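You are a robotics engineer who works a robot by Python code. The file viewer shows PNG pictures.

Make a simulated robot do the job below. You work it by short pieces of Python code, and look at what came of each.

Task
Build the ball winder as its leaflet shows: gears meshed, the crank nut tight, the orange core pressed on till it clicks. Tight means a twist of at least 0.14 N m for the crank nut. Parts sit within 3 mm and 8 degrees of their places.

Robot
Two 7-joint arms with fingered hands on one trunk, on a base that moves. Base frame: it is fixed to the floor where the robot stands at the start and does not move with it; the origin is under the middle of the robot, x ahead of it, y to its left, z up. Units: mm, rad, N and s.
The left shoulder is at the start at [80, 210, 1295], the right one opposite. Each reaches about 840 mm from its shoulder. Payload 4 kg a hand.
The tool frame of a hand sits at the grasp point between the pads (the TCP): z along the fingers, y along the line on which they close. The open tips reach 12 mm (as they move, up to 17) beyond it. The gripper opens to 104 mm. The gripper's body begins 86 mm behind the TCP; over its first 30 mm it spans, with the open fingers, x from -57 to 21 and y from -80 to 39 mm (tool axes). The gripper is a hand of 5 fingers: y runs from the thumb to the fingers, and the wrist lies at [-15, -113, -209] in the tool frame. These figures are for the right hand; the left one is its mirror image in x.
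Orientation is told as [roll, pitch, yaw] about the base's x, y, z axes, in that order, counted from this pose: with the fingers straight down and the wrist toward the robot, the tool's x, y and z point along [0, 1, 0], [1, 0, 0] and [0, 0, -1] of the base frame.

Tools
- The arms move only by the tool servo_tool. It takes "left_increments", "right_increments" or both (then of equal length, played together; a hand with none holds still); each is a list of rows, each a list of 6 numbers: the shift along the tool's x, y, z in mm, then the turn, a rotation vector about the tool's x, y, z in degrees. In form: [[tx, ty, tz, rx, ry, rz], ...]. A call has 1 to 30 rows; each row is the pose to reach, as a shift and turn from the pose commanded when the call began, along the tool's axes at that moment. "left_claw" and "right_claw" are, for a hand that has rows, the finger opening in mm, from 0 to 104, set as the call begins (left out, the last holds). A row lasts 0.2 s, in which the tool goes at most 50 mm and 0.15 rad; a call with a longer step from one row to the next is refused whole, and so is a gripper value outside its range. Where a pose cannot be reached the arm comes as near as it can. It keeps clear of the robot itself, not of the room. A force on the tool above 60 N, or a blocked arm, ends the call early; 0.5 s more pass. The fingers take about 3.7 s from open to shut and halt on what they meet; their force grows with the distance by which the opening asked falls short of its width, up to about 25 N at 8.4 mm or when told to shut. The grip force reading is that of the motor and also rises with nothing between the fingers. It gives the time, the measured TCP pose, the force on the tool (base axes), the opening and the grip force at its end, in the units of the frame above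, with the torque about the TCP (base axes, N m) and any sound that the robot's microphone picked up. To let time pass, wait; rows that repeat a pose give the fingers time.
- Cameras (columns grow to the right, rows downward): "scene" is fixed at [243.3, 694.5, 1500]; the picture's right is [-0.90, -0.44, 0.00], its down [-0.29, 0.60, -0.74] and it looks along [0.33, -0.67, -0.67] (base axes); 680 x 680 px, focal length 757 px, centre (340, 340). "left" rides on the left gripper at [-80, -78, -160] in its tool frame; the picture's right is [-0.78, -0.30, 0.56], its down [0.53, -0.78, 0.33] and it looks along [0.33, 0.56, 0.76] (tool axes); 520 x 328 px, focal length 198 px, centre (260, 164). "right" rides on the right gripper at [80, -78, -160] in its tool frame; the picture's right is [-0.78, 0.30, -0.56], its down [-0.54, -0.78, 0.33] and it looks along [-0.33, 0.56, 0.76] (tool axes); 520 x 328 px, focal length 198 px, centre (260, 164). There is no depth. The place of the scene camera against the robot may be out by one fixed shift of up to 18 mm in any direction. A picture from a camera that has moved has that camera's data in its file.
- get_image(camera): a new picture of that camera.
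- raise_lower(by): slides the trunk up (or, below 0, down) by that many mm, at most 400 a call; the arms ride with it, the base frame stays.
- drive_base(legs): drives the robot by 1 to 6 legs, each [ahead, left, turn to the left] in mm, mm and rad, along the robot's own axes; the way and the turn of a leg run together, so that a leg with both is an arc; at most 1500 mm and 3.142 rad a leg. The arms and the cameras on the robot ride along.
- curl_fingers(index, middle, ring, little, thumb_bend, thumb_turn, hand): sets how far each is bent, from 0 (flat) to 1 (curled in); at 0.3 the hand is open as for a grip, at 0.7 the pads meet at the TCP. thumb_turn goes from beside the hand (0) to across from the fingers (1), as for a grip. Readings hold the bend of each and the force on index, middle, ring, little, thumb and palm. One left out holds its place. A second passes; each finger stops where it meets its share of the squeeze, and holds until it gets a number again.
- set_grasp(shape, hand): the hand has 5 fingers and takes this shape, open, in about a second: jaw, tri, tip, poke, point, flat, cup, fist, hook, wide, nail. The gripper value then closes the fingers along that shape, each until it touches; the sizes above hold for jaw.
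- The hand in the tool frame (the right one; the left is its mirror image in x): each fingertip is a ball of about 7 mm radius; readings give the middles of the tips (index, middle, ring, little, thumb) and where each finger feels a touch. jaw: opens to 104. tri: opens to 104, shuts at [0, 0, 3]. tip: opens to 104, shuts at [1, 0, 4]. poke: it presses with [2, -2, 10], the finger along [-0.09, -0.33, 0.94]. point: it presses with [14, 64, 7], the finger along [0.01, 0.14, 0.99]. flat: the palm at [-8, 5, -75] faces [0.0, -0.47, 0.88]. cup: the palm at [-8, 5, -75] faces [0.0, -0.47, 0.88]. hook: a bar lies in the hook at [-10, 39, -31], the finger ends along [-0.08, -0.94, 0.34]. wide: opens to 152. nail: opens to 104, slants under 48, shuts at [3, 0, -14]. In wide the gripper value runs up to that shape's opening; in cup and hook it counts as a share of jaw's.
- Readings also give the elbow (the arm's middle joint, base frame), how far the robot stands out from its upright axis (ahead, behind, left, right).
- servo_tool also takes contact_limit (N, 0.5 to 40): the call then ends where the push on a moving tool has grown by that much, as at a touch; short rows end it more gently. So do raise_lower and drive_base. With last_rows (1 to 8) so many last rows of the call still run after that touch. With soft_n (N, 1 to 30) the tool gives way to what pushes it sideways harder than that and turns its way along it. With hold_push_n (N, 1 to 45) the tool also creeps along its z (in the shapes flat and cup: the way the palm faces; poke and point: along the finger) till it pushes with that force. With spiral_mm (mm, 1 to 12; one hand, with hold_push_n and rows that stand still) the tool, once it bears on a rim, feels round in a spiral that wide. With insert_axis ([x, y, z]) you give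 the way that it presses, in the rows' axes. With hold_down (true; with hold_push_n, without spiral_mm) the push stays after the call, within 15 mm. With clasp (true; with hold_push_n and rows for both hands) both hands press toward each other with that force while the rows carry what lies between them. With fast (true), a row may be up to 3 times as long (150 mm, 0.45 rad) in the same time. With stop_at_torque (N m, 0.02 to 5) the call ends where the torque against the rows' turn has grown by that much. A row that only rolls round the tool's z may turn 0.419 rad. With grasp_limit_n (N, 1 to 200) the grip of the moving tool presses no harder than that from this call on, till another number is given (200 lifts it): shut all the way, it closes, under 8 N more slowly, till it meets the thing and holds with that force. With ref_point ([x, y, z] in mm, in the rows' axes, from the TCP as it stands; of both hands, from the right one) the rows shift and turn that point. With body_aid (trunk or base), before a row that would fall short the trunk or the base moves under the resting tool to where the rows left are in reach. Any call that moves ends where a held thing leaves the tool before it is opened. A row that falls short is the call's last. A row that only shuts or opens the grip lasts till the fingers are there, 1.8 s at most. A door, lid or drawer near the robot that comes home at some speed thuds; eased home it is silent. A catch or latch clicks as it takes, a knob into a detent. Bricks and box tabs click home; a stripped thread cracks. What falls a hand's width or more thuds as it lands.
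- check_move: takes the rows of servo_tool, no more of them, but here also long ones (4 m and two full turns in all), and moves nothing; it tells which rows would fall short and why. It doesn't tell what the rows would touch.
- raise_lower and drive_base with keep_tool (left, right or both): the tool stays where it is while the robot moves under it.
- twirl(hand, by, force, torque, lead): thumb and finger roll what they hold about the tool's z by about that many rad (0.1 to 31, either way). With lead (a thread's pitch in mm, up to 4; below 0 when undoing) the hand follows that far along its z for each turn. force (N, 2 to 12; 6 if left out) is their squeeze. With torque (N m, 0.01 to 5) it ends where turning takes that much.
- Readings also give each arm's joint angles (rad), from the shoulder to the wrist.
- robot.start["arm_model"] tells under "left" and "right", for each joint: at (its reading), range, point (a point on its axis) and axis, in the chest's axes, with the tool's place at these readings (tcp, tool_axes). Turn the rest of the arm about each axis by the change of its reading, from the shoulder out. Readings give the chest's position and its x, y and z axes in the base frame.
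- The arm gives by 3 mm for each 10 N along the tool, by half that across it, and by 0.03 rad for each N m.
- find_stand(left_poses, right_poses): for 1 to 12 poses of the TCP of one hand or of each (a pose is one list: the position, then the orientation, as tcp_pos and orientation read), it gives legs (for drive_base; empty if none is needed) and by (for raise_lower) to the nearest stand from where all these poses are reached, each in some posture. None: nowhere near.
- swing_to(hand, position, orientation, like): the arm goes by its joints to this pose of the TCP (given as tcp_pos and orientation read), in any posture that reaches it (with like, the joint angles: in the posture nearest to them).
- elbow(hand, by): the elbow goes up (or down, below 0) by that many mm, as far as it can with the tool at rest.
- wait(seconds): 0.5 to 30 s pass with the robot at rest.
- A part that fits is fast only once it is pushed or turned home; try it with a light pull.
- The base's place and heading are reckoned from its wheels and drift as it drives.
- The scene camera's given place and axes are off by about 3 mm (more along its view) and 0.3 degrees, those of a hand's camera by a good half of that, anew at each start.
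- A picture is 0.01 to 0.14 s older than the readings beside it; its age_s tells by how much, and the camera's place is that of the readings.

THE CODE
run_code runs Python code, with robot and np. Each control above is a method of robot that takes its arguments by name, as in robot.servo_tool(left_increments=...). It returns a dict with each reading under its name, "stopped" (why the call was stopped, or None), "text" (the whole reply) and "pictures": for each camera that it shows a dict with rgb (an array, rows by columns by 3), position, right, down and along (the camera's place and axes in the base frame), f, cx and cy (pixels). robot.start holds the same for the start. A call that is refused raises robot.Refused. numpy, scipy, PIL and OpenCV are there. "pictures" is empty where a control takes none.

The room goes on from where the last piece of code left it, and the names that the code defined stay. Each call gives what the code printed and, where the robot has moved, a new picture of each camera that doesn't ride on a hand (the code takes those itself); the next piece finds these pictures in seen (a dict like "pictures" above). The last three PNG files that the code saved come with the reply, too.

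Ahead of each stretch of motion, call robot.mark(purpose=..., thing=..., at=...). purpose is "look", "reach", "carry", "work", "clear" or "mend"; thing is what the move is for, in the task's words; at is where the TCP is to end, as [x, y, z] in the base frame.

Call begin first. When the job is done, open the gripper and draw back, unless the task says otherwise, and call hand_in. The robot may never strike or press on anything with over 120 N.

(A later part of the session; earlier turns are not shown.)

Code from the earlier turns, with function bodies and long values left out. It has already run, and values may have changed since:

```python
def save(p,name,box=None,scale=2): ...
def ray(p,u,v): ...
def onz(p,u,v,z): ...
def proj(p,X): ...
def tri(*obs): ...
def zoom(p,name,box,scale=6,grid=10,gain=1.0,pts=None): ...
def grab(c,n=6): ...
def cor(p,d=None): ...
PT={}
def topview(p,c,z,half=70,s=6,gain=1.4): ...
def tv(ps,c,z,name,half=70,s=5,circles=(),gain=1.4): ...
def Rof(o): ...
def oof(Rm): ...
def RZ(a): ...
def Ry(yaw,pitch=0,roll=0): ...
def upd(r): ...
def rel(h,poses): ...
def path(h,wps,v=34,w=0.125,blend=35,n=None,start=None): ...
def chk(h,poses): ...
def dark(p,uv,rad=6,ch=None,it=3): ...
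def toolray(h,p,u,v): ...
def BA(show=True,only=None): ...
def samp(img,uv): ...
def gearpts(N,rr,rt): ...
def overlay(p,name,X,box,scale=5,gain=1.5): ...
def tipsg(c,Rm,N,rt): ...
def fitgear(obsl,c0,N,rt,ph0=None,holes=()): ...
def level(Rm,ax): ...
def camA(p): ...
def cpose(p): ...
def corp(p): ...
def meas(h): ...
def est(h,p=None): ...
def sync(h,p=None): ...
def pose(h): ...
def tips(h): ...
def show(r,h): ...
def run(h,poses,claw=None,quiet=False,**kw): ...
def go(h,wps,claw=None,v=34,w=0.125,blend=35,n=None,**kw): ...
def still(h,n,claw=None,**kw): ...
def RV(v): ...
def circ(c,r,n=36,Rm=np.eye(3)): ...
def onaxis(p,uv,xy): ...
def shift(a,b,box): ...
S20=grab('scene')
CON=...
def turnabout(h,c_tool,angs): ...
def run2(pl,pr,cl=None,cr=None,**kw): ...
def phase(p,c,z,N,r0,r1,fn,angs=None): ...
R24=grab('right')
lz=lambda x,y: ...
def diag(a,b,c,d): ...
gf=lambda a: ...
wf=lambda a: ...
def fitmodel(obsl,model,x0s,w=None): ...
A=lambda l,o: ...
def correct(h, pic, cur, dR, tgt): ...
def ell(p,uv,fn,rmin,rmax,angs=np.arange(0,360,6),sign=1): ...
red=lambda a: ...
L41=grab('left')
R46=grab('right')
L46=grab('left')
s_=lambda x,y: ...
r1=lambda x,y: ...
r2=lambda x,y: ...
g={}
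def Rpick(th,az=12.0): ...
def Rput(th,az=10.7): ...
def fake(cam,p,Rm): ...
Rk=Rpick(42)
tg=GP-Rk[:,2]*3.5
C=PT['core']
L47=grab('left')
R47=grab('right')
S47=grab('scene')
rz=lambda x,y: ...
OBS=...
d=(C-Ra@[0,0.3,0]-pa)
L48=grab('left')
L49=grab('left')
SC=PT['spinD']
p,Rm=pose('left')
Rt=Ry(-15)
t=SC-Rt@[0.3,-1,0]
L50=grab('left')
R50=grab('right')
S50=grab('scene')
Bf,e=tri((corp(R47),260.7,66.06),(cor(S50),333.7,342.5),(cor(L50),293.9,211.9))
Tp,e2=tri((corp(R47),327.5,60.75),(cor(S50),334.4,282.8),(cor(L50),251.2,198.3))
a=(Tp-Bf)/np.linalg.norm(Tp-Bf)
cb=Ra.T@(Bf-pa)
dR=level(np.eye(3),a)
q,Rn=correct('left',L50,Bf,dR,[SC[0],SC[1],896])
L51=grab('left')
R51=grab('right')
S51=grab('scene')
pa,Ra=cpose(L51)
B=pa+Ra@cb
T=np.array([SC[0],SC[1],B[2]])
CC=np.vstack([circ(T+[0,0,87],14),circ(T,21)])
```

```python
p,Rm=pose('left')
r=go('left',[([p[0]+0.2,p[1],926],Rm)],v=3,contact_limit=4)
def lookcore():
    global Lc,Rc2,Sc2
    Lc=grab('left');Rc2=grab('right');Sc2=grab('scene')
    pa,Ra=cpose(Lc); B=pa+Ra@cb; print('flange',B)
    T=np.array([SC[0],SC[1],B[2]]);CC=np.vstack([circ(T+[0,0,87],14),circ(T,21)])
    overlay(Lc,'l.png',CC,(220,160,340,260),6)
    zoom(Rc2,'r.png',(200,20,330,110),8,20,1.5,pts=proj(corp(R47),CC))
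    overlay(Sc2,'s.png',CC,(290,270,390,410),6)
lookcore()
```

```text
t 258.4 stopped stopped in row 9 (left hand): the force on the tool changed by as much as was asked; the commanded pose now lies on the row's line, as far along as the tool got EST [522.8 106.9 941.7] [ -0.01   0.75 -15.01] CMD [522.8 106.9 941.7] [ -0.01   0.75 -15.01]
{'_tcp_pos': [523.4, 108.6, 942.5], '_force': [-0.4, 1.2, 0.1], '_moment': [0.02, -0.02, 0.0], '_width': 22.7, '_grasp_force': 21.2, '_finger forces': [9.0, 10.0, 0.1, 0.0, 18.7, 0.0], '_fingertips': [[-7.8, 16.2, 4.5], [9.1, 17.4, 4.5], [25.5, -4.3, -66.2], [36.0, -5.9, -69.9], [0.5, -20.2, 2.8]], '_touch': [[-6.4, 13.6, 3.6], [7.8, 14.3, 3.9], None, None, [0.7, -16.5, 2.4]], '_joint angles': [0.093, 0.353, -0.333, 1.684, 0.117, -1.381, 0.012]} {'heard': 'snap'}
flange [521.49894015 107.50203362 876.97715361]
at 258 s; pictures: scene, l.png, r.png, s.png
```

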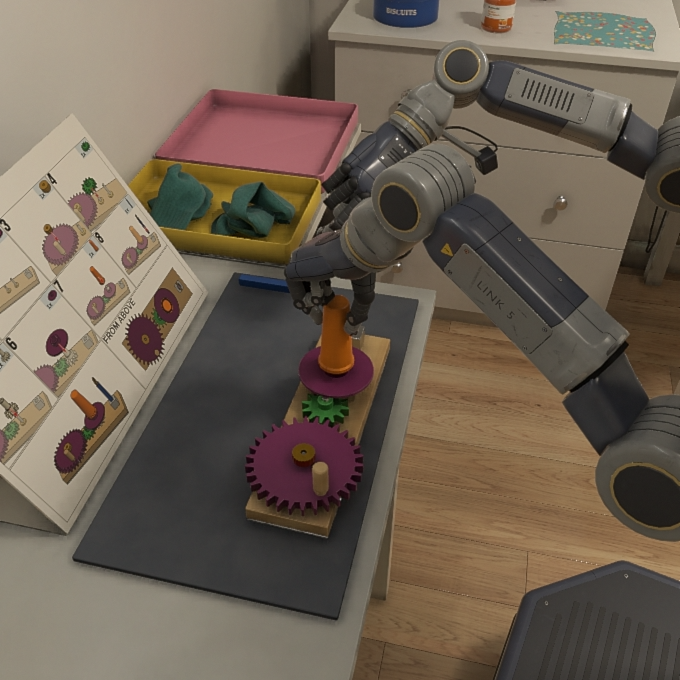

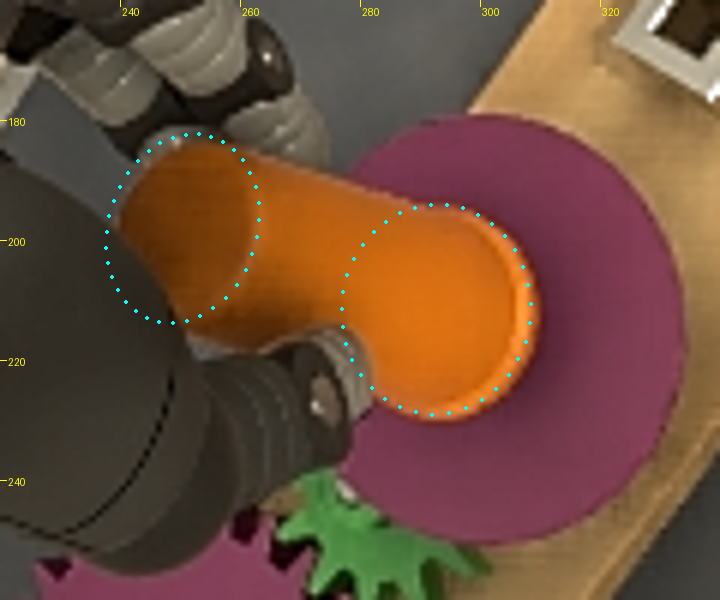

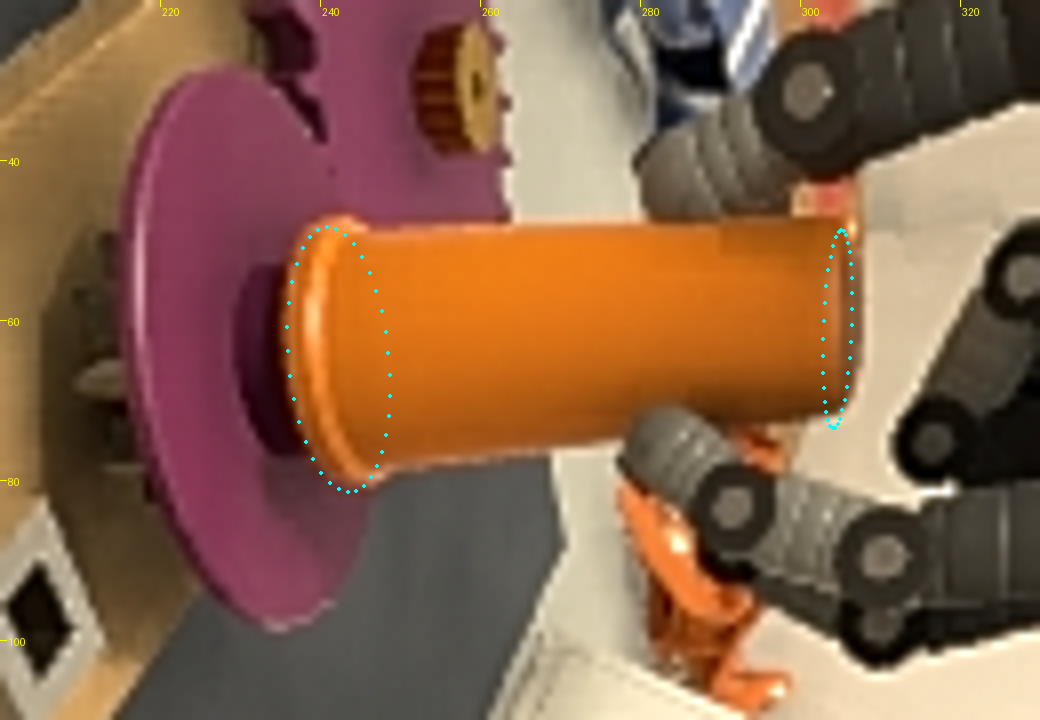

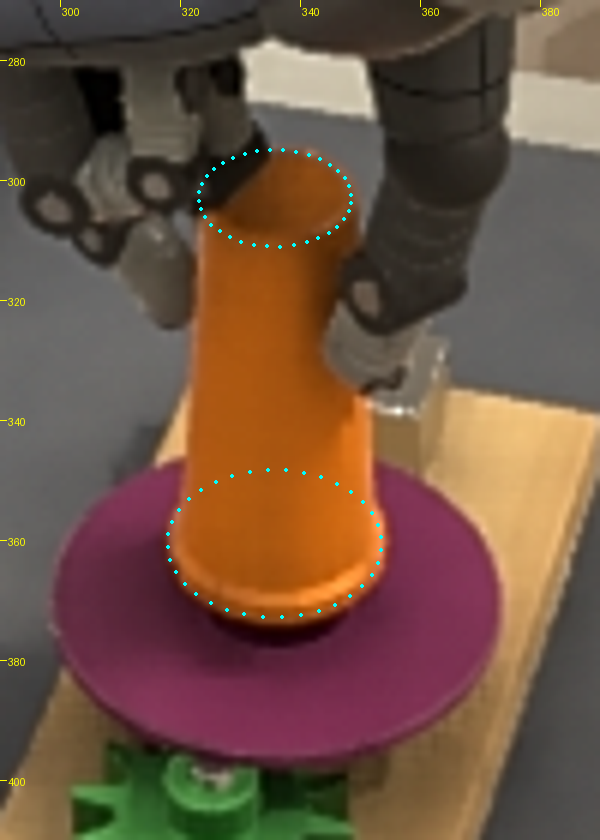

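```python
robot.mark(purpose='work',thing='orange core',at=[523,107,941])
R52=Rc2
r=still('left',6,hold_push_n=14)
R53=grab('right')
p,Rm=pose('left')
r=run('left',[(p+[0,0,z],Rm) for z in (2,4,6,7)],contact_limit=20)
R54=grab('right')
for q in (R53,R54): print('disc',shift(R52,q,(210,70,245,102)),'socket',shift(R52,q,(175,80,208,115)),'core',shift(R52,q,(232,44,256,84)))
lookcore()
```

```text
t 259.8 stopped None EST [523.6 107.7 941. ] [  0.19   0.14 -14.9 ] CMD [523.6 107.7 941. ] [  0.19   0.14 -14.9 ]
{'_tcp_pos': [524.2, 107.8, 941.7], '_force': [-0.6, 2.0, 14.5], '_mean force': [-0.09, 0.52, 11.36], '_moment': [0.0, 0.04, 0.03], '_width': 22.6, '_grasp_force': 25.1, '_finger forces': [11.3, 12.9, 0.1, 0.0, 25.5, 0.0], '_fingertips': [[-8.6, 16.7, 3.0], [9.1, 17.4, 4.5], [25.5, -4.3, -66.2], [36.0, -5.9, -69.9], [0.5, -20.2, 2.8]], '_touch': [[-7.2, 13.1, 3.3], [8.6, 14.3, 4.6], None, None, [1.2, -16.0, 1.6]], '_joint angles': [0.094, 0.349, -0.333, 1.676, 0.113, -1.36, 0.01]} {}
t 260.8 stopped None EST [521.8 106.8 941.3] [  0.08   0.51 -14.97] CMD [523.6 107.7 948. ] [  0.19   0.14 -14.9 ]
{'_tcp_pos': [522.8, 107.0, 941.7], '_force': [1.3, 0.2, 2.5], '_moment': [0.01, 0.0, -0.02], '_width': 22.5, '_grasp_force': 24.2, '_finger forces': [10.9, 12.4, 0.1, 0.1, 23.1, 0.0], '_fingertips': [[-8.6, 16.7, 3.0], [9.1, 17.4, 4.5], [25.5, -4.3, -66.2], [36.0, -5.9, -69.9], [0.5, -20.2, 2.8]], '_touch': [[-6.8, 13.0, 3.5], [7.3, 13.8, 3.4], None, None, [1.0, -15.9, 2.2]], '_joint angles': [0.093, 0.349, -0.333, 1.684, 0.113, -1.374, 0.012]} {}
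disc (array([-0.11,  0.93], dtype=float32), 0.988) socket (array([0.03, 0.66], dtype=float32), 0.993) core (array([-0.2 ,  1.36], dtype=float32), 0.981)
disc (array([-0.28,  0.23], dtype=float32), 0.968) socket (array([-0.15,  0.15], dtype=float32), 0.987) core (array([-0.39,  0.43], dtype=float32), 0.976)
flange [520.7000458  107.9388096  876.76364506]
at 261 s; pictures: scene, l.png, r.png, s.png
```

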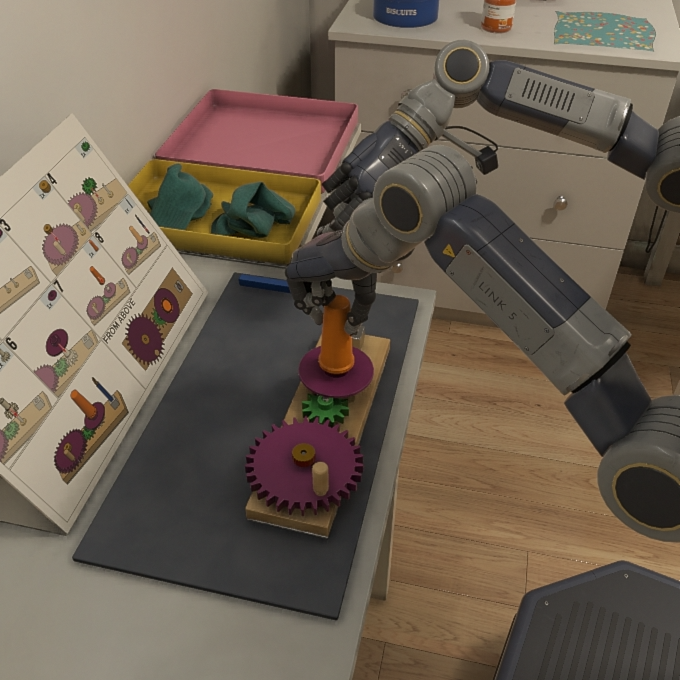

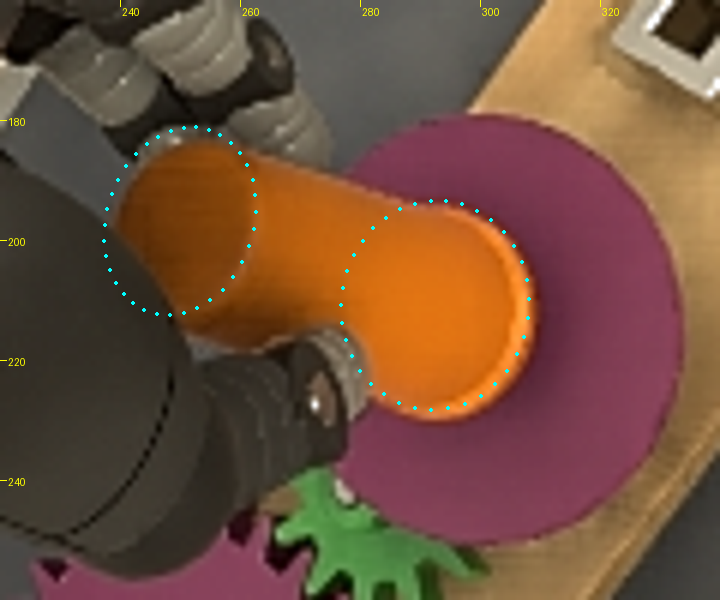

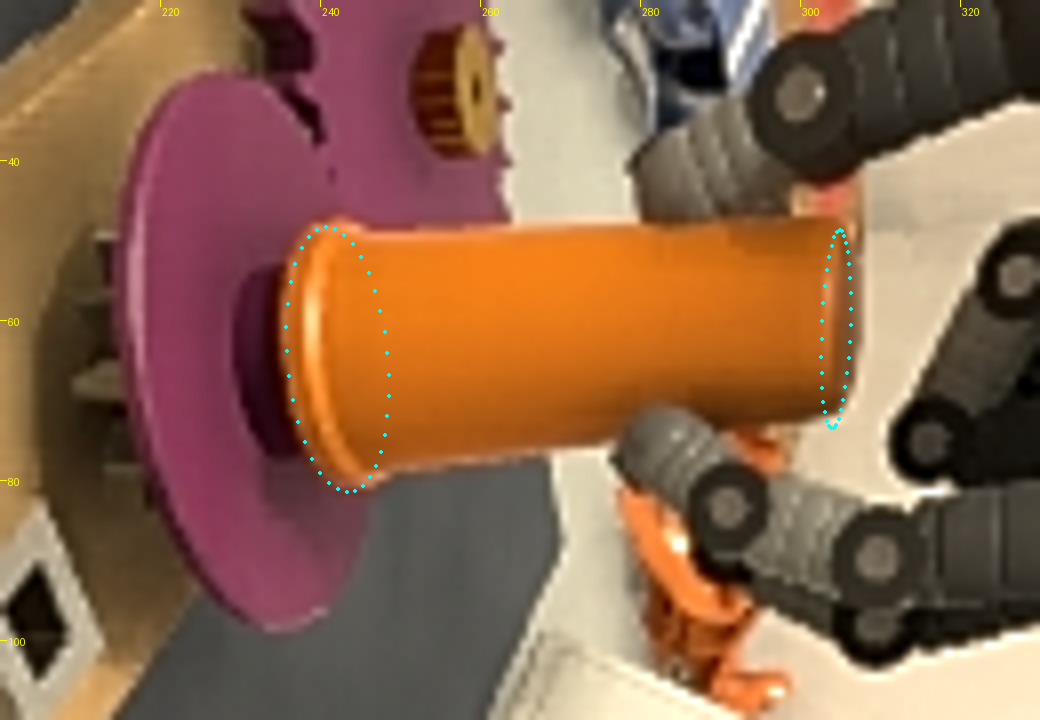

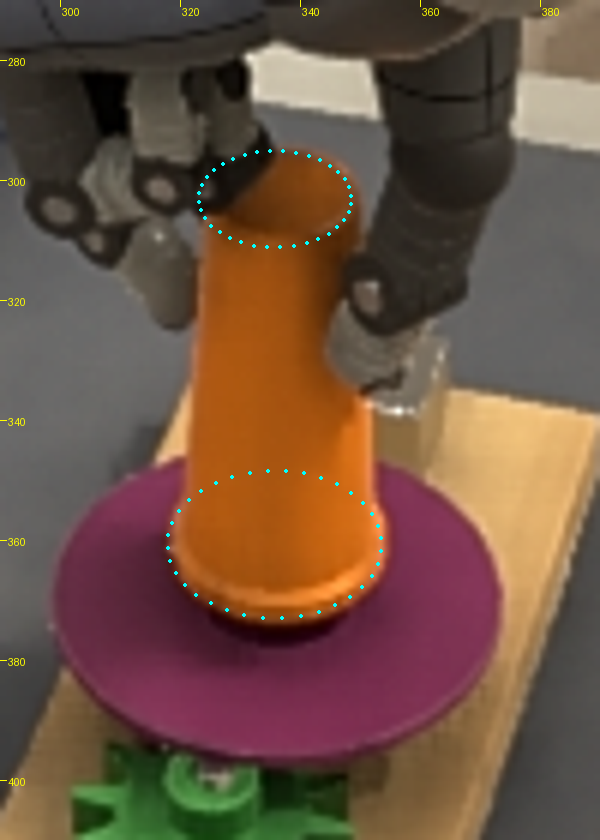

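```python
sync('left'); p,Rm=pose('left')
r=run('left',[(p+[0.7,0.2,z],Rm) for z in (1.5,3,4.5)],contact_limit=8)
R55=grab('right')
print('disc',shift(R54,R55,(210,70,245,102)),'socket',shift(R54,R55,(175,80,208,115)),'core',shift(R54,R55,(232,44,256,84)))
zoom(R55,'r.png',(200,20,330,110),8,20,1.5)
```

```text
t 261.8 stopped None EST [522.4 107.2 943.5] [ -0.02   0.73 -15.04] CMD [522.5 107.  945.8] [  0.08   0.51 -14.97]
{'_tcp_pos': [523.3, 108.2, 944.4], '_force': [-0.6, 0.4, -1.5], '_moment': [-0.01, -0.01, 0.01], '_width': 22.0, '_grasp_force': 24.5, '_finger forces': [10.8, 11.6, 0.0, 0.0, 22.3, 0.0], '_fingertips': [[-8.6, 16.7, 3.0], [9.1, 17.4, 4.5], [25.5, -4.3, -66.2], [36.0, -5.9, -69.9], [0.5, -20.2, 2.8]], '_touch': [[-7.6, 12.7, 3.9], [9.0, 13.6, 4.1], None, None, [0.7, -16.7, 1.9]], '_joint angles': [0.093, 0.356, -0.332, 1.686, 0.117, -1.386, 0.01]} {}
disc (array([ 0.95, -0.02], dtype=float32), 0.973) socket (array([-0.06,  0.04], dtype=float32), 0.997) core (array([ 1.29, -0.22], dtype=float32), 0.964)
at 262 s; pictures: scene, r.png
```

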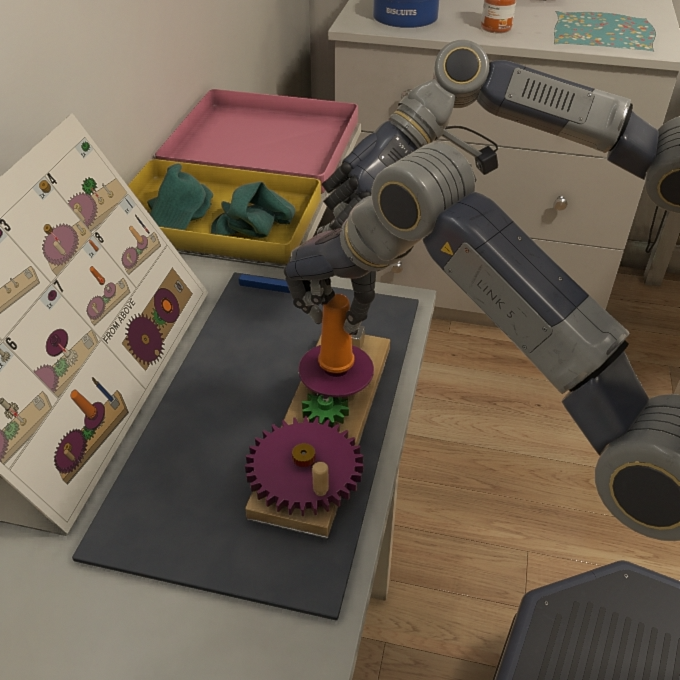

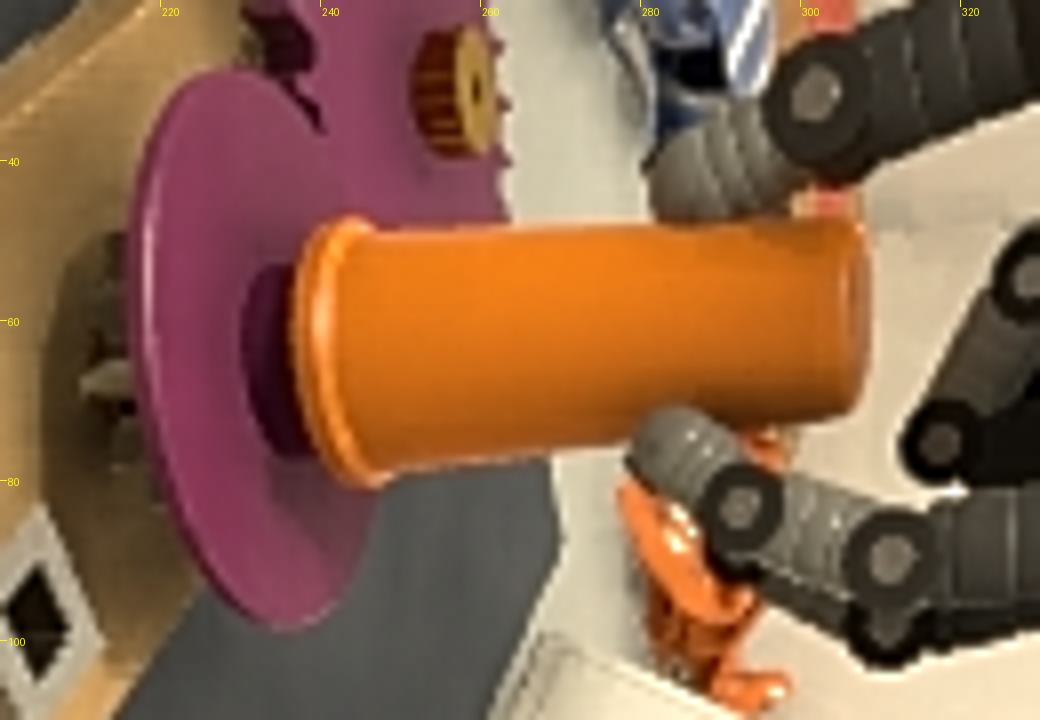

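```python
p,Rm=pose('left')
r=run('left',[(p-[0,0,z],Rm) for z in (1.5,3,4.2)],contact_limit=4)
robot.mark(purpose='clear',thing='orange core',at=[463,264,950])
for yw in (-10,-25,-40): print(yw,proj(fake('left',np.array([463,264,950.]),Ry(yw)),[PT['sockB'],PT['sockB']+[0,0,70],PT['sockB']+[0,0,120],[523,108,964],[523,108,877]]).round().tolist())
p,Rm=pose('left')
r=run('left',[(p,Rm)]*2+[(p+[0,0,z],Rm) for z in (3,12,28,44,55)],claw=46)
R56=grab('right'); print('disc',shift(R54,R56,(210,70,245,102)),'socket',shift(R54,R56,(175,80,208,115)),'core',shift(R54,R56,(232,44,256,84)))
L56=grab('left'); zoom(L56,'l.png',(220,100,440,300),5,20,1.3)
```

```text
t 262.6 stopped None EST [523.3 106.3 940.9] [  0.03   0.58 -15.08] CMD [522.5 107.  941.6] [  0.08   0.51 -14.97]
{'_tcp_pos': [524.0, 107.1, 942.2], '_force': [-0.7, -0.1, 2.5], '_moment': [0.03, 0.03, 0.02], '_width': 22.0, '_grasp_force': 25.0, '_finger forces': [10.7, 11.7, 0.1, 0.0, 23.2, 0.0], '_fingertips': [[-8.6, 16.7, 3.0], [9.1, 17.4, 4.5], [25.5, -4.3, -66.2], [36.0, -5.9, -69.9], [0.5, -20.2, 2.8]], '_touch': [[-8.0, 12.7, 4.5], [7.8, 13.4, 3.9], None, None, [1.2, -15.8, 3.3]], '_joint angles': [0.093, 0.353, -0.332, 1.679, 0.117, -1.375, 0.01]} {}
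-10 [[409.0, 56.0], [410.0, 5.0], [411.0, -52.0], [349.0, 40.0], [364.0, 96.0]]
-25 [[358.0, 57.0], [348.0, 15.0], [338.0, -29.0], [308.0, 45.0], [331.0, 95.0]]
-40 [[317.0, 66.0], [300.0, 32.0], [284.0, -2.0], [273.0, 57.0], [302.0, 100.0]]
t 265.2 stopped None EST [522.1 107.4 994.6] [ -0.04   0.67 -14.99] CMD [522.5 107.  996.6] [  0.08   0.51 -14.97]
{'_tcp_pos': [522.4, 107.4, 994.3], '_force': [-0.1, 0.1, -0.7], '_moment': [-0.03, 0.0, -0.03], '_width': 46.8, '_grasp_force': 0.1, '_finger forces': [0.1, 0.0, 0.0, 0.0, 0.0, 0.1], '_fingertips': [[-9.1, 30.0, 3.9], [7.8, 30.1, 4.1], [24.9, -6.6, -55.6], [36.9, -8.1, -62.4], [-0.2, -30.4, 2.8]], '_joint angles': [0.079, 0.457, -0.318, 1.754, 0.143, -1.55, 0.037]} {}
disc (array([-0.04, -0.01], dtype=float32), 0.995) socket (array([0.08, 0.07], dtype=float32), 0.995) core (array([0.12, 0.17], dtype=float32), 0.992)
at 265 s; pictures: scene, l.png
```

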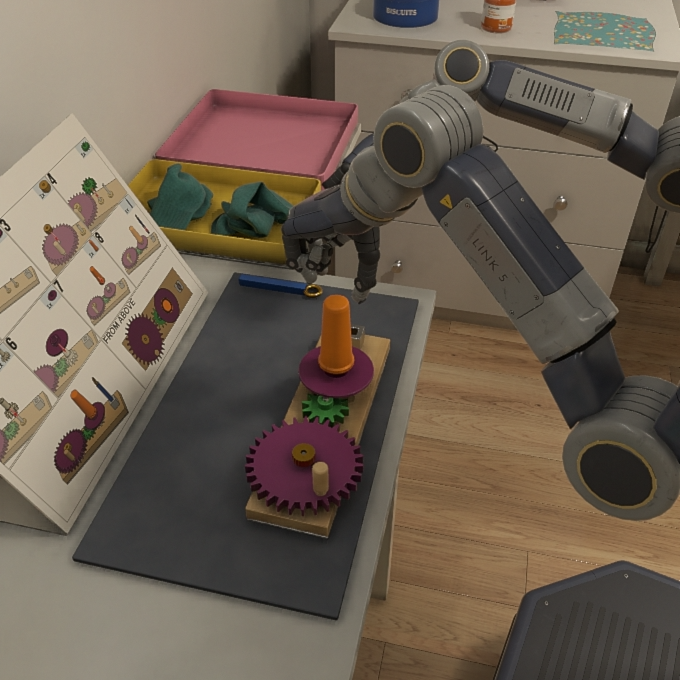

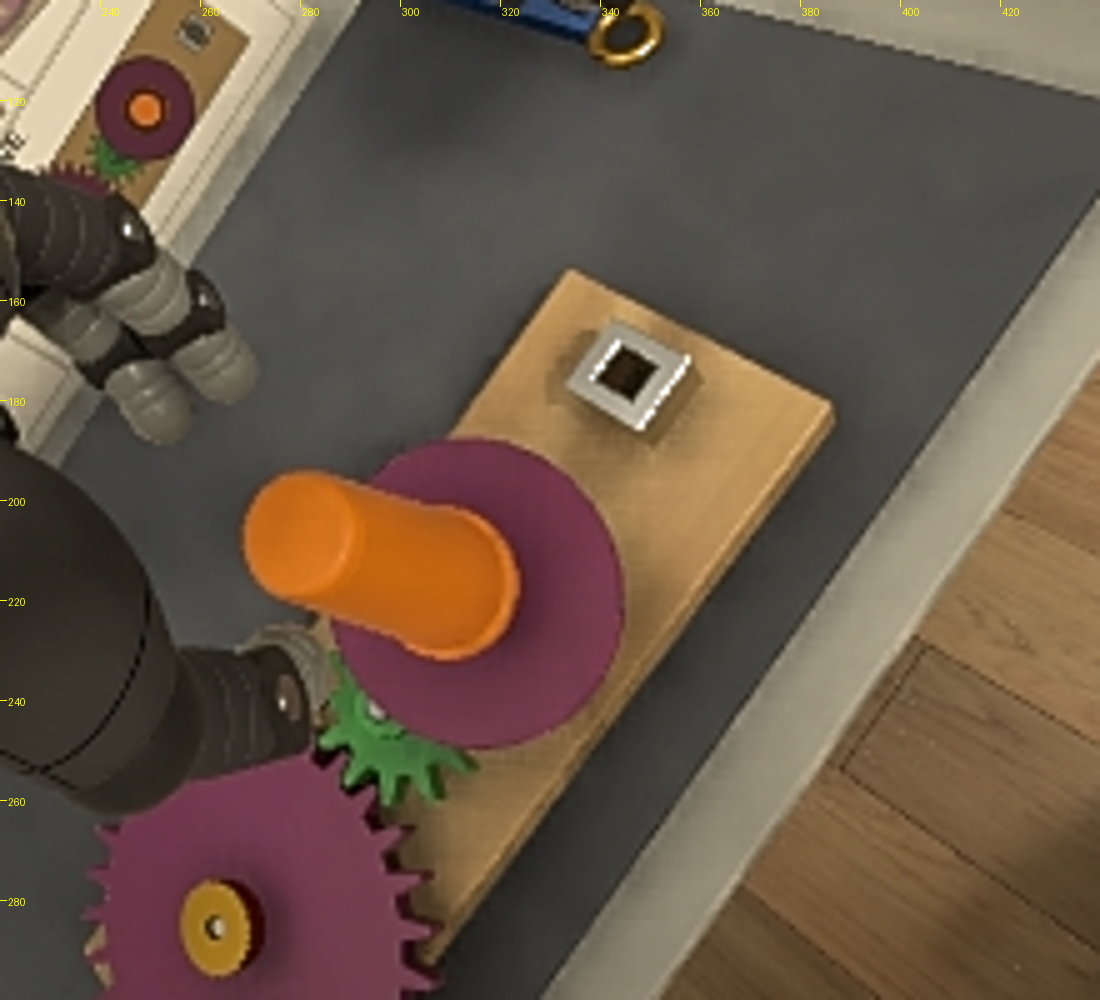

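```python
OBS+=[('sockB',L56,(220+628/5,100+374/5),.3),('nutB',L56,(220+216/5,100+927/5),.4)]
robot.mark(purpose='reach',thing='blue yarn guide',at=tg.round().tolist())
r=upd(robot.set_grasp(shape='tip',hand='right')); sync('right'); sync('left')
pl=path('left',[([495,180,995],Ry(-25)),([463,264,940],Ry(-35))],n=12)
pr=path('right',[(tg+[-8,-2,45],Rk),(tg+[0,0,22],Rk)],n=12)
r=run2(pl,pr,cl=34,cr=30)
L57=grab('left');R57=grab('right');S57=grab('scene')
GPTS=np.array([g[k][0] for k in g])
overlay(R57,'r.png',GPTS,(170,150,310,280),8)
overlay(L57,'l.png',GPTS,(220,0,400,120),6)
```

```text
t 269.2 stopped None EST [463.6 262.9 940.8] [ -0.03  -0.16 -35.05] CMD [463. 264. 940.] [  0.   0. -35.]
{'_tcp_pos': [464.1, 263.8, 940.3], '_force': [-0.4, 0.1, -0.9], '_moment': [0.0, 0.01, -0.01], '_width': 34.6, '_grasp_force': 0.1, '_finger forces': [0.0, 0.0, 0.1, 0.1, 0.0, 0.1], '_fingertips': [[-8.6, 24.7, 3.7], [8.6, 24.0, 4.4], [24.9, -6.6, -55.6], [35.5, -8.7, -61.8], [-0.1, -25.0, 3.1]], '_joint angles': [0.513, 0.279, -0.113, 1.747, 0.569, -1.627, -0.86]} {}
t 269.2 stopped None EST [679.4 -61.2 841.9] [-42.14  -0.1  101.78] CMD [678.2 -61.3 841.1] [-42.   0. 102.]
{'_tcp_pos': [680.3, -59.9, 842.3], '_force': [0.2, -0.5, 0.4], '_moment': [-0.03, 0.01, 0.02], '_width': 32.7, '_grasp_force': 0.0, '_finger forces': [0.0, 0.1, 0.0, 0.1, 0.0, 0.0], '_fingertips': [[0.9, 22.3, 4.9], [-8.5, -3.8, -46.8], [-25.8, -6.1, -55.0], [-36.7, -9.4, -62.2], [0.5, -22.6, 2.2]], '_joint angles': [0.065, 0.801, -0.314, 0.503, 1.22, -0.913, -2.429]} {}
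at 269 s; pictures: scene, r.png, l.png
```

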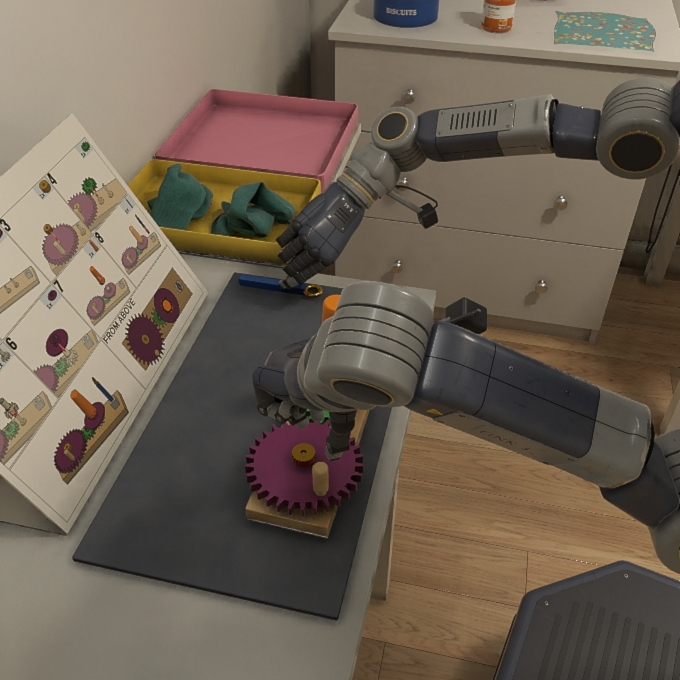

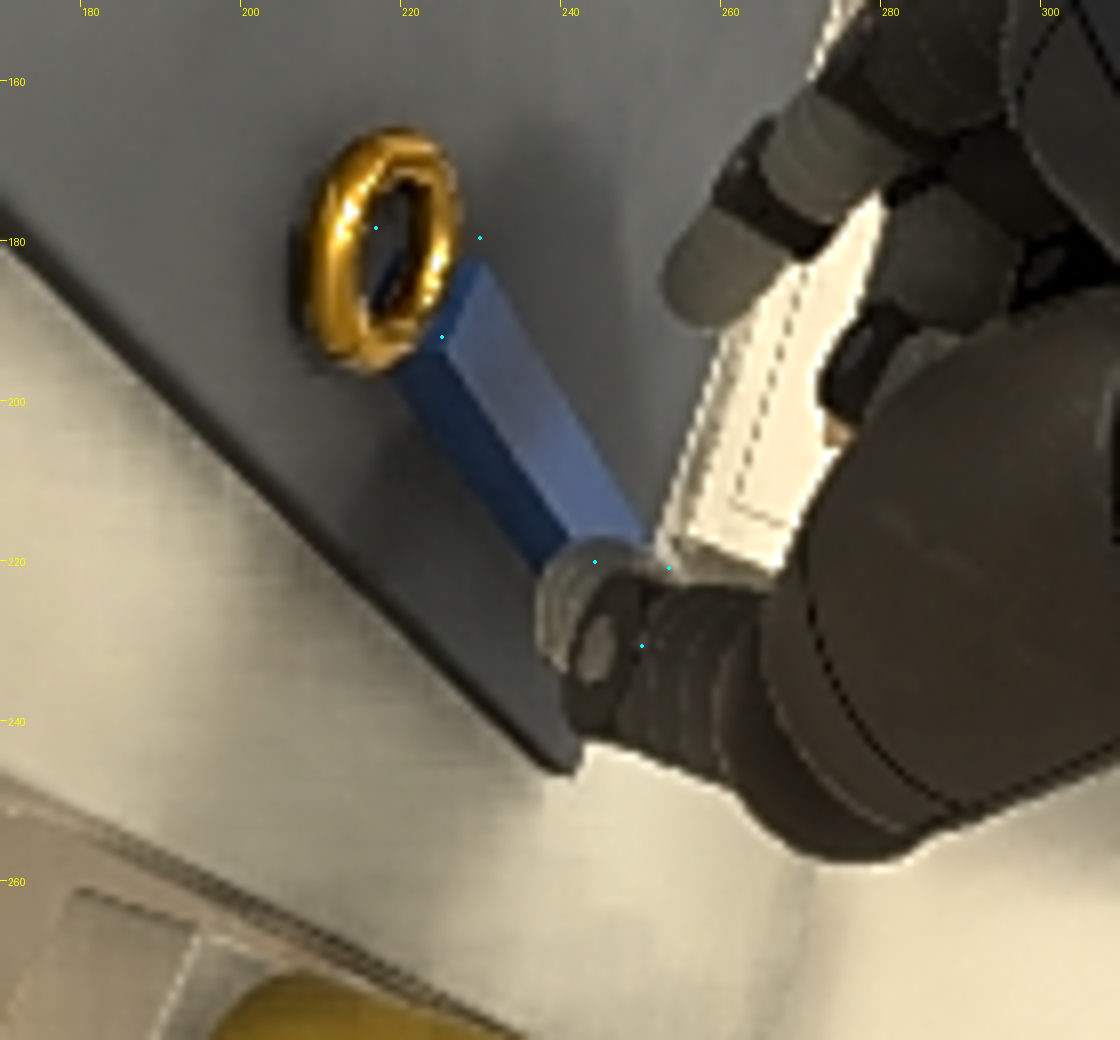

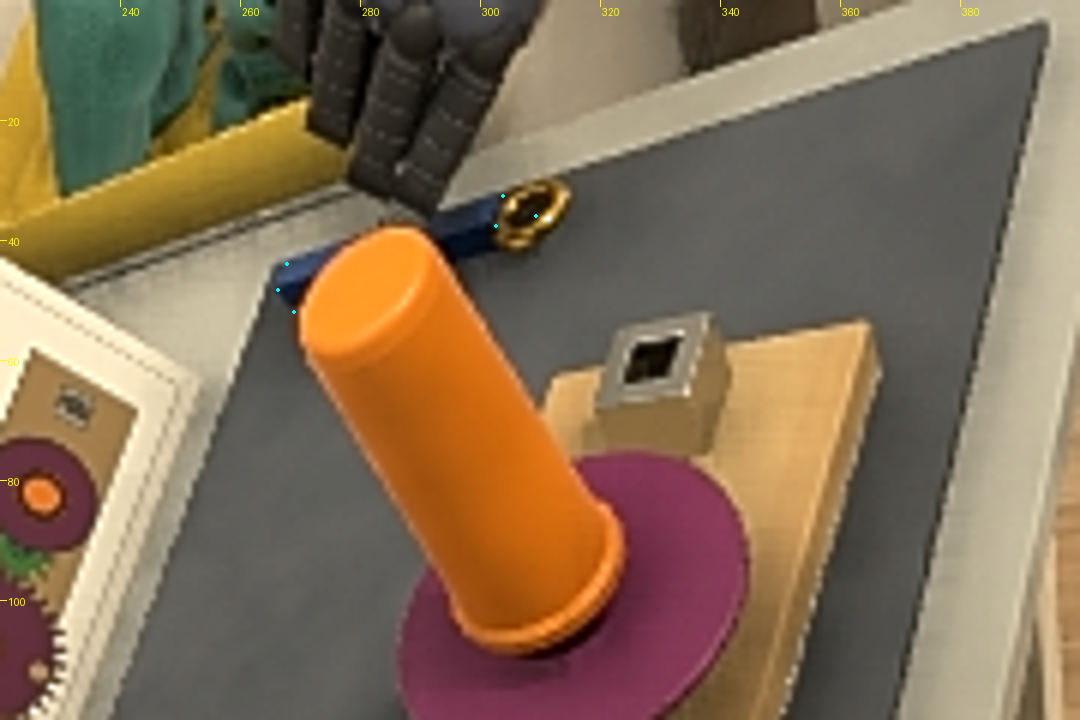

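```python
OBS+=[('ringB',R57,(218,181.4),.6),('ringB',L57,(220+533/6,213/6),.5),('ringB',R47,(100+259/4,840/4),.6),('ringB',L56,(220+626/5,100+33/5),.5),('ringB',S20,s_(884,305),.4),
('nL',R57,(230.1,182.75),.5),('nL',S20,s_(800,293),.8),('nL',R47,(100+297/4,841/4),.8),('nL',R24,r2(262,745),.8),
('nR',R57,(225.1,192.9),.5),('nR',S20,s_(818,236),.8),('nR',R47,(100+279/4,875/4),.8),
('fL',S20,s_(142,188),.5),('fL',R24,r2(340,150),.5),('fL',R47,(100+420/4,935/4),.6),('fR',S20,s_(168,135),.5),('fR',R24,r2(413,200),.5),('fR',R47,(100+409/4,963/4),.6),
('sockB',L57,(220+652/6,359/6),.3)]
BA(only=['ringB','nL','nR','fL','fR','sockB'])
F=(PT['fL']+PT['fR'])/2;Nn=(PT['nL']+PT['nR'])/2; az=np.degrees(np.arctan2(*(F-Nn)[[1,0]])); print(F,Nn,az,np.linalg.norm(F-Nn))
ug=(F-Nn)/np.linalg.norm(F-Nn); GP=F-ug*74; Rk=Rpick(42,az); tg=GP-Rk[:,2]*3.5
sync('right',R57)
r=go('right',[([tg[0],tg[1],829],Rk),([tg[0],tg[1],815],Rk)],v=4,blend=3,contact_limit=1.5)
R58=grab('right');S58=grab('scene'); print(tips('right')[[0,4]],GP)
zoom(R58,'r.png',(190,150,310,260),8,10,1.5)
```

```text
cost 69.22966513995235
scene [ 6.54  4.69  9.13  0.15  0.23 -0.19]
left [-1.14 -1.48 -0.64 -0.02 -0.04  0.13]
right [ 0.28 -2.74 -1.64 -0.02  0.09  0.12]
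fL [751.4 -38.7 820. ] [('s', [0.2, 0.1]), ('r', [-0.2, -0.1]), ('r', [0.3, 0.5])]
fR [753.9 -50.8 820.5] [('s', [0.4, 0.2]), ('r', [-0.3, -0.5]), ('r', [0.0, 0.7])]
nL [656.2 -60.9 819.2] [('r', [-0.1, -0.2]), ('s', [-0.6, -0.5]), ('r', [0.0, 0.2]), ('r', [0.2, 0.2])]
nR [658.3 -72.4 819.4] [('r', [0.1, 0.1]), ('s', [0.1, 0.3]), ('r', [-0.3, -0.3])]
ringB [646.8 -69.1 813.8] [('r', [0.2, -0.7]), ('l', [-0.2, -0.2]), ('r', [-0.8, 0.3]), ('l', [0.3, -0.0]), ('s', [-0.4, -0.1])]
sockB [538.1  29.5 855.3] [('l', [0.5, 0.1]), ('r', [0.0, 0.0]), ('r', [0.3, -0.1]), ('l', [0.3, 0.0]), ('r', [0.2, -0.3]), ('l', [-0.4, -0.4]), ('l', [0.1, 0.3])]
[752.63027334 -44.77934926 820.21692296] [657.23377651 -66.61889245 819.34065928] 12.894766108888554 97.86840702209561
t 271.4 stopped stopped in row 8 (right hand): the force on the tool changed by as much as was asked; the commanded pose now lies on the row's line, as far along as the tool got EST [676.7 -61.  820.3] [-42.    -0.21 102.86] CMD [676.7 -61.  820.3] [-42.    -0.21 102.86]
{'_tcp_pos': [677.6, -61.4, 819.9], '_force': [-1.8, -0.2, 0.5], '_moment': [0.04, 0.02, 0.03], '_width': 29.4, '_grasp_force': 0.0, '_finger forces': [1.3, 0.0, 0.1, 0.0, 0.0, 0.1], '_fingertips': [[-0.4, 20.9, 3.6], [-8.5, -3.8, -46.8], [-25.8, -6.1, -55.0], [-36.7, -9.4, -62.2], [0.5, -22.6, 2.2]], '_touch': [[3.7, 24.4, 13.2], None, None, None, None], '_joint angles': [0.038, 0.84, -0.272, 0.356, 1.276, -0.897, -2.566]} {}
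[[674.69113411 -39.96411746 817.92177704]
 [682.80857905 -82.73150903 818.19981743]] [680.49932751 -61.29260665 819.5543648 ]
at 271 s; pictures: scene, r.png
```

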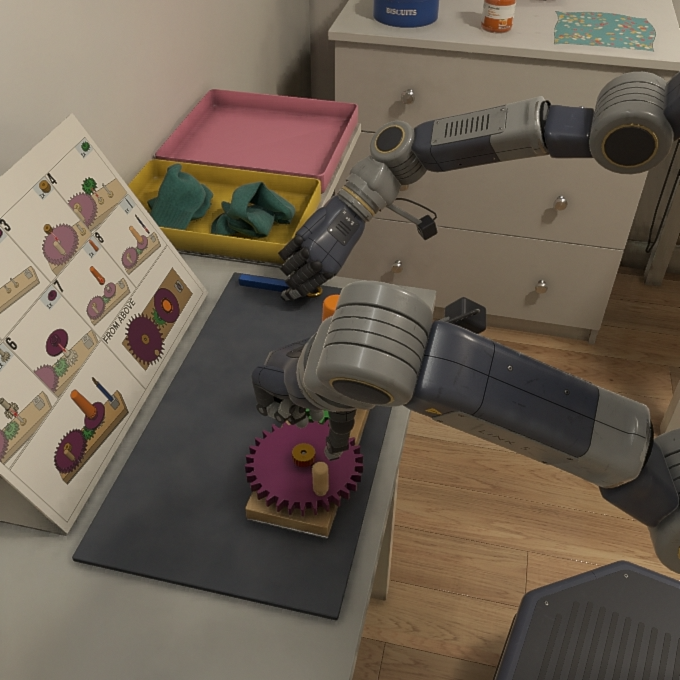

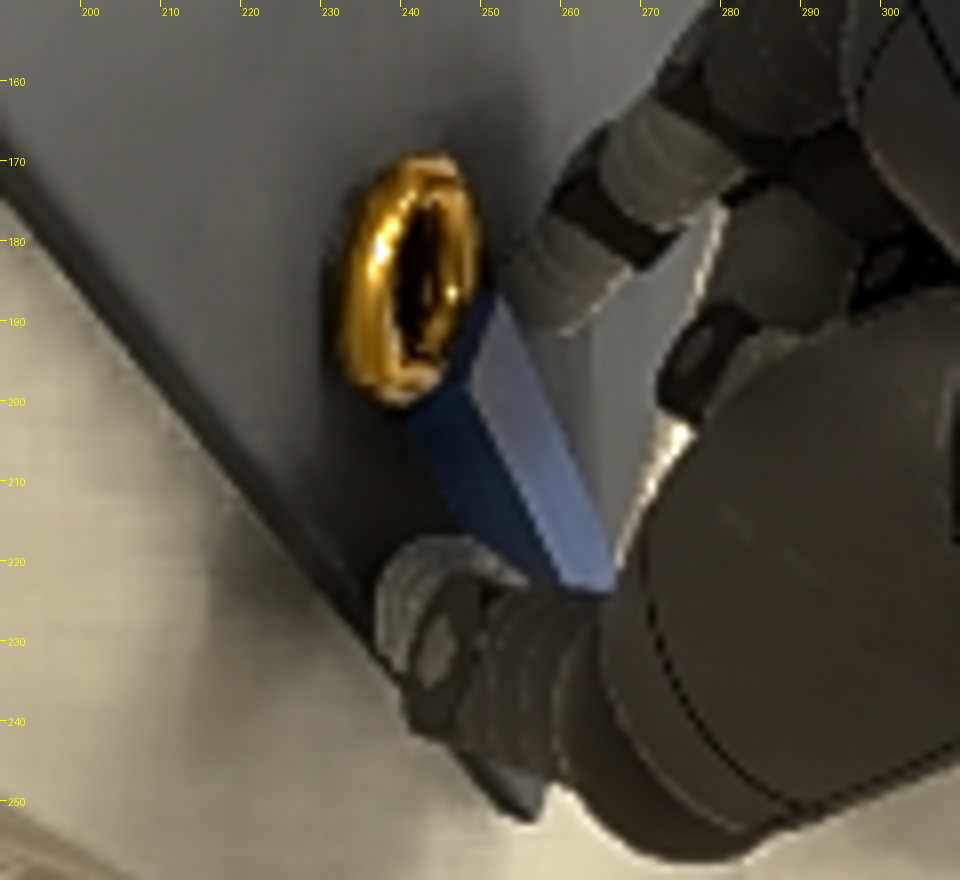

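```python
r=still('right',5,claw=0,grasp_limit_n=16)
R59=grab('right'); print(tips('right')[[0,4]])
zoom(R59,'r.png',(190,150,310,260),8,10,1.5)
```

```text
t 273.8 stopped None EST [676.1 -59.7 821. ] [-42.04  -0.24 102.99] CMD [676.7 -61.  820.3] [-42.    -0.21 102.86]
{'_tcp_pos': [677.9, -59.9, 819.1], '_force': [-0.1, 1.3, 2.2], '_mean force': [-0.28, 1.09, 2.52], '_moment': [0.07, 0.0, 0.04], '_width': 2.2, '_grasp_force': 16.7, '_finger forces': [18.9, 0.0, 0.0, 0.1, 16.0, 0.1], '_fingertips': [[1.1, 8.9, 5.3], [-9.0, -2.8, -57.1], [-25.5, -5.9, -64.2], [-36.8, -6.0, -69.3], [0.2, -12.2, 2.1]], '_touch': [[1.3, 5.7, 5.6], None, None, None, [0.2, -7.0, 3.7]], '_joint angles': [0.037, 0.84, -0.272, 0.356, 1.276, -0.897, -2.566]} {}
[[676.76026878 -50.36927968 816.38844162]
 [680.06753469 -71.27284609 819.2803102 ]]
at 274 s; pictures: scene, r.png
```

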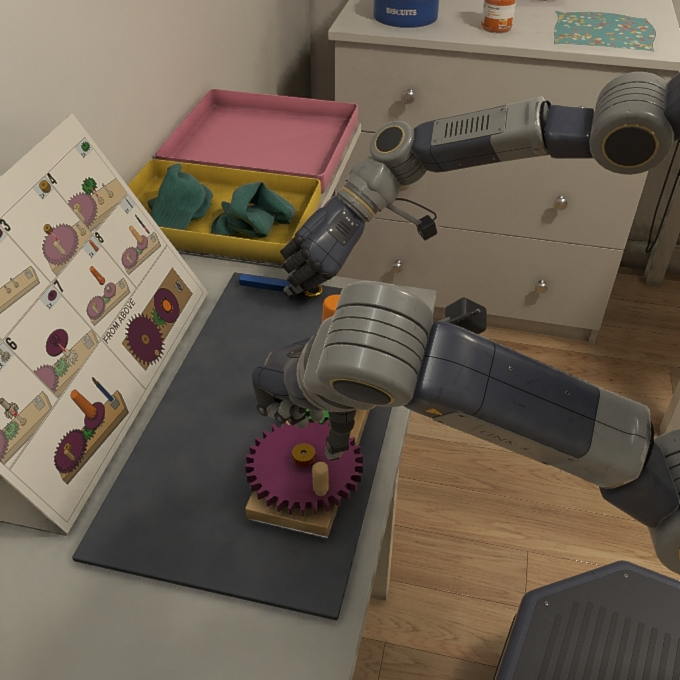

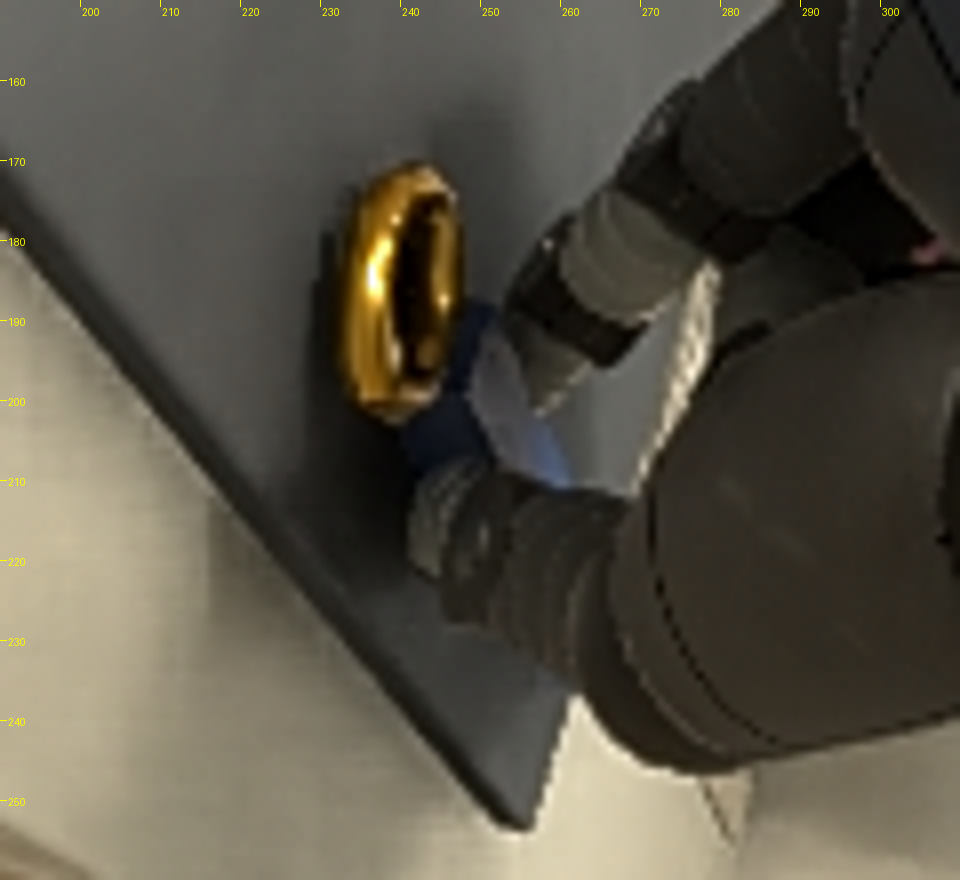

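```python
robot.mark(purpose='carry',thing='blue yarn guide',at=[538,25,908])
p,Rm=pose('right')
r=go('right',[(p+[0,0,22],Rm)],v=7)
R60=grab('right');L60=grab('left');S60=grab('scene')
zoom(R60,'r.png',(210,155,290,235),10,10,1.5)
zoom(L60,'l.png',(250,0,330,60),12,10,1.5)
zoom(S60,'s.png',(225,240,335,310),9,10,1.5)
```

```text
t 275.5 stopped None EST [677.6 -61.7 842.5] [-41.91   0.01 103.42] CMD [676.7 -61.  842.3] [-42.    -0.21 102.86]
{'_tcp_pos': [676.8, -61.7, 842.3], '_force': [-0.1, 0.2, -0.1], '_moment': [0.01, 0.0, 0.01], '_width': 1.4, '_grasp_force': 7.1, '_finger forces': [8.0, 0.0, 0.0, 0.1, 8.0, 0.1], '_fingertips': [[1.1, 8.9, 5.3], [-8.6, -3.9, -58.3], [-25.2, -3.6, -66.1], [-37.1, -4.9, -70.5], [0.8, -13.2, 2.9]], '_touch': [[0.9, 3.9, 5.2], None, None, None, [0.5, -7.3, 4.1]], '_joint angles': [0.068, 0.813, -0.305, 0.487, 1.218, -0.944, -2.452]} {}
at 275 s; pictures: scene, r.png, l.png, s.png
```

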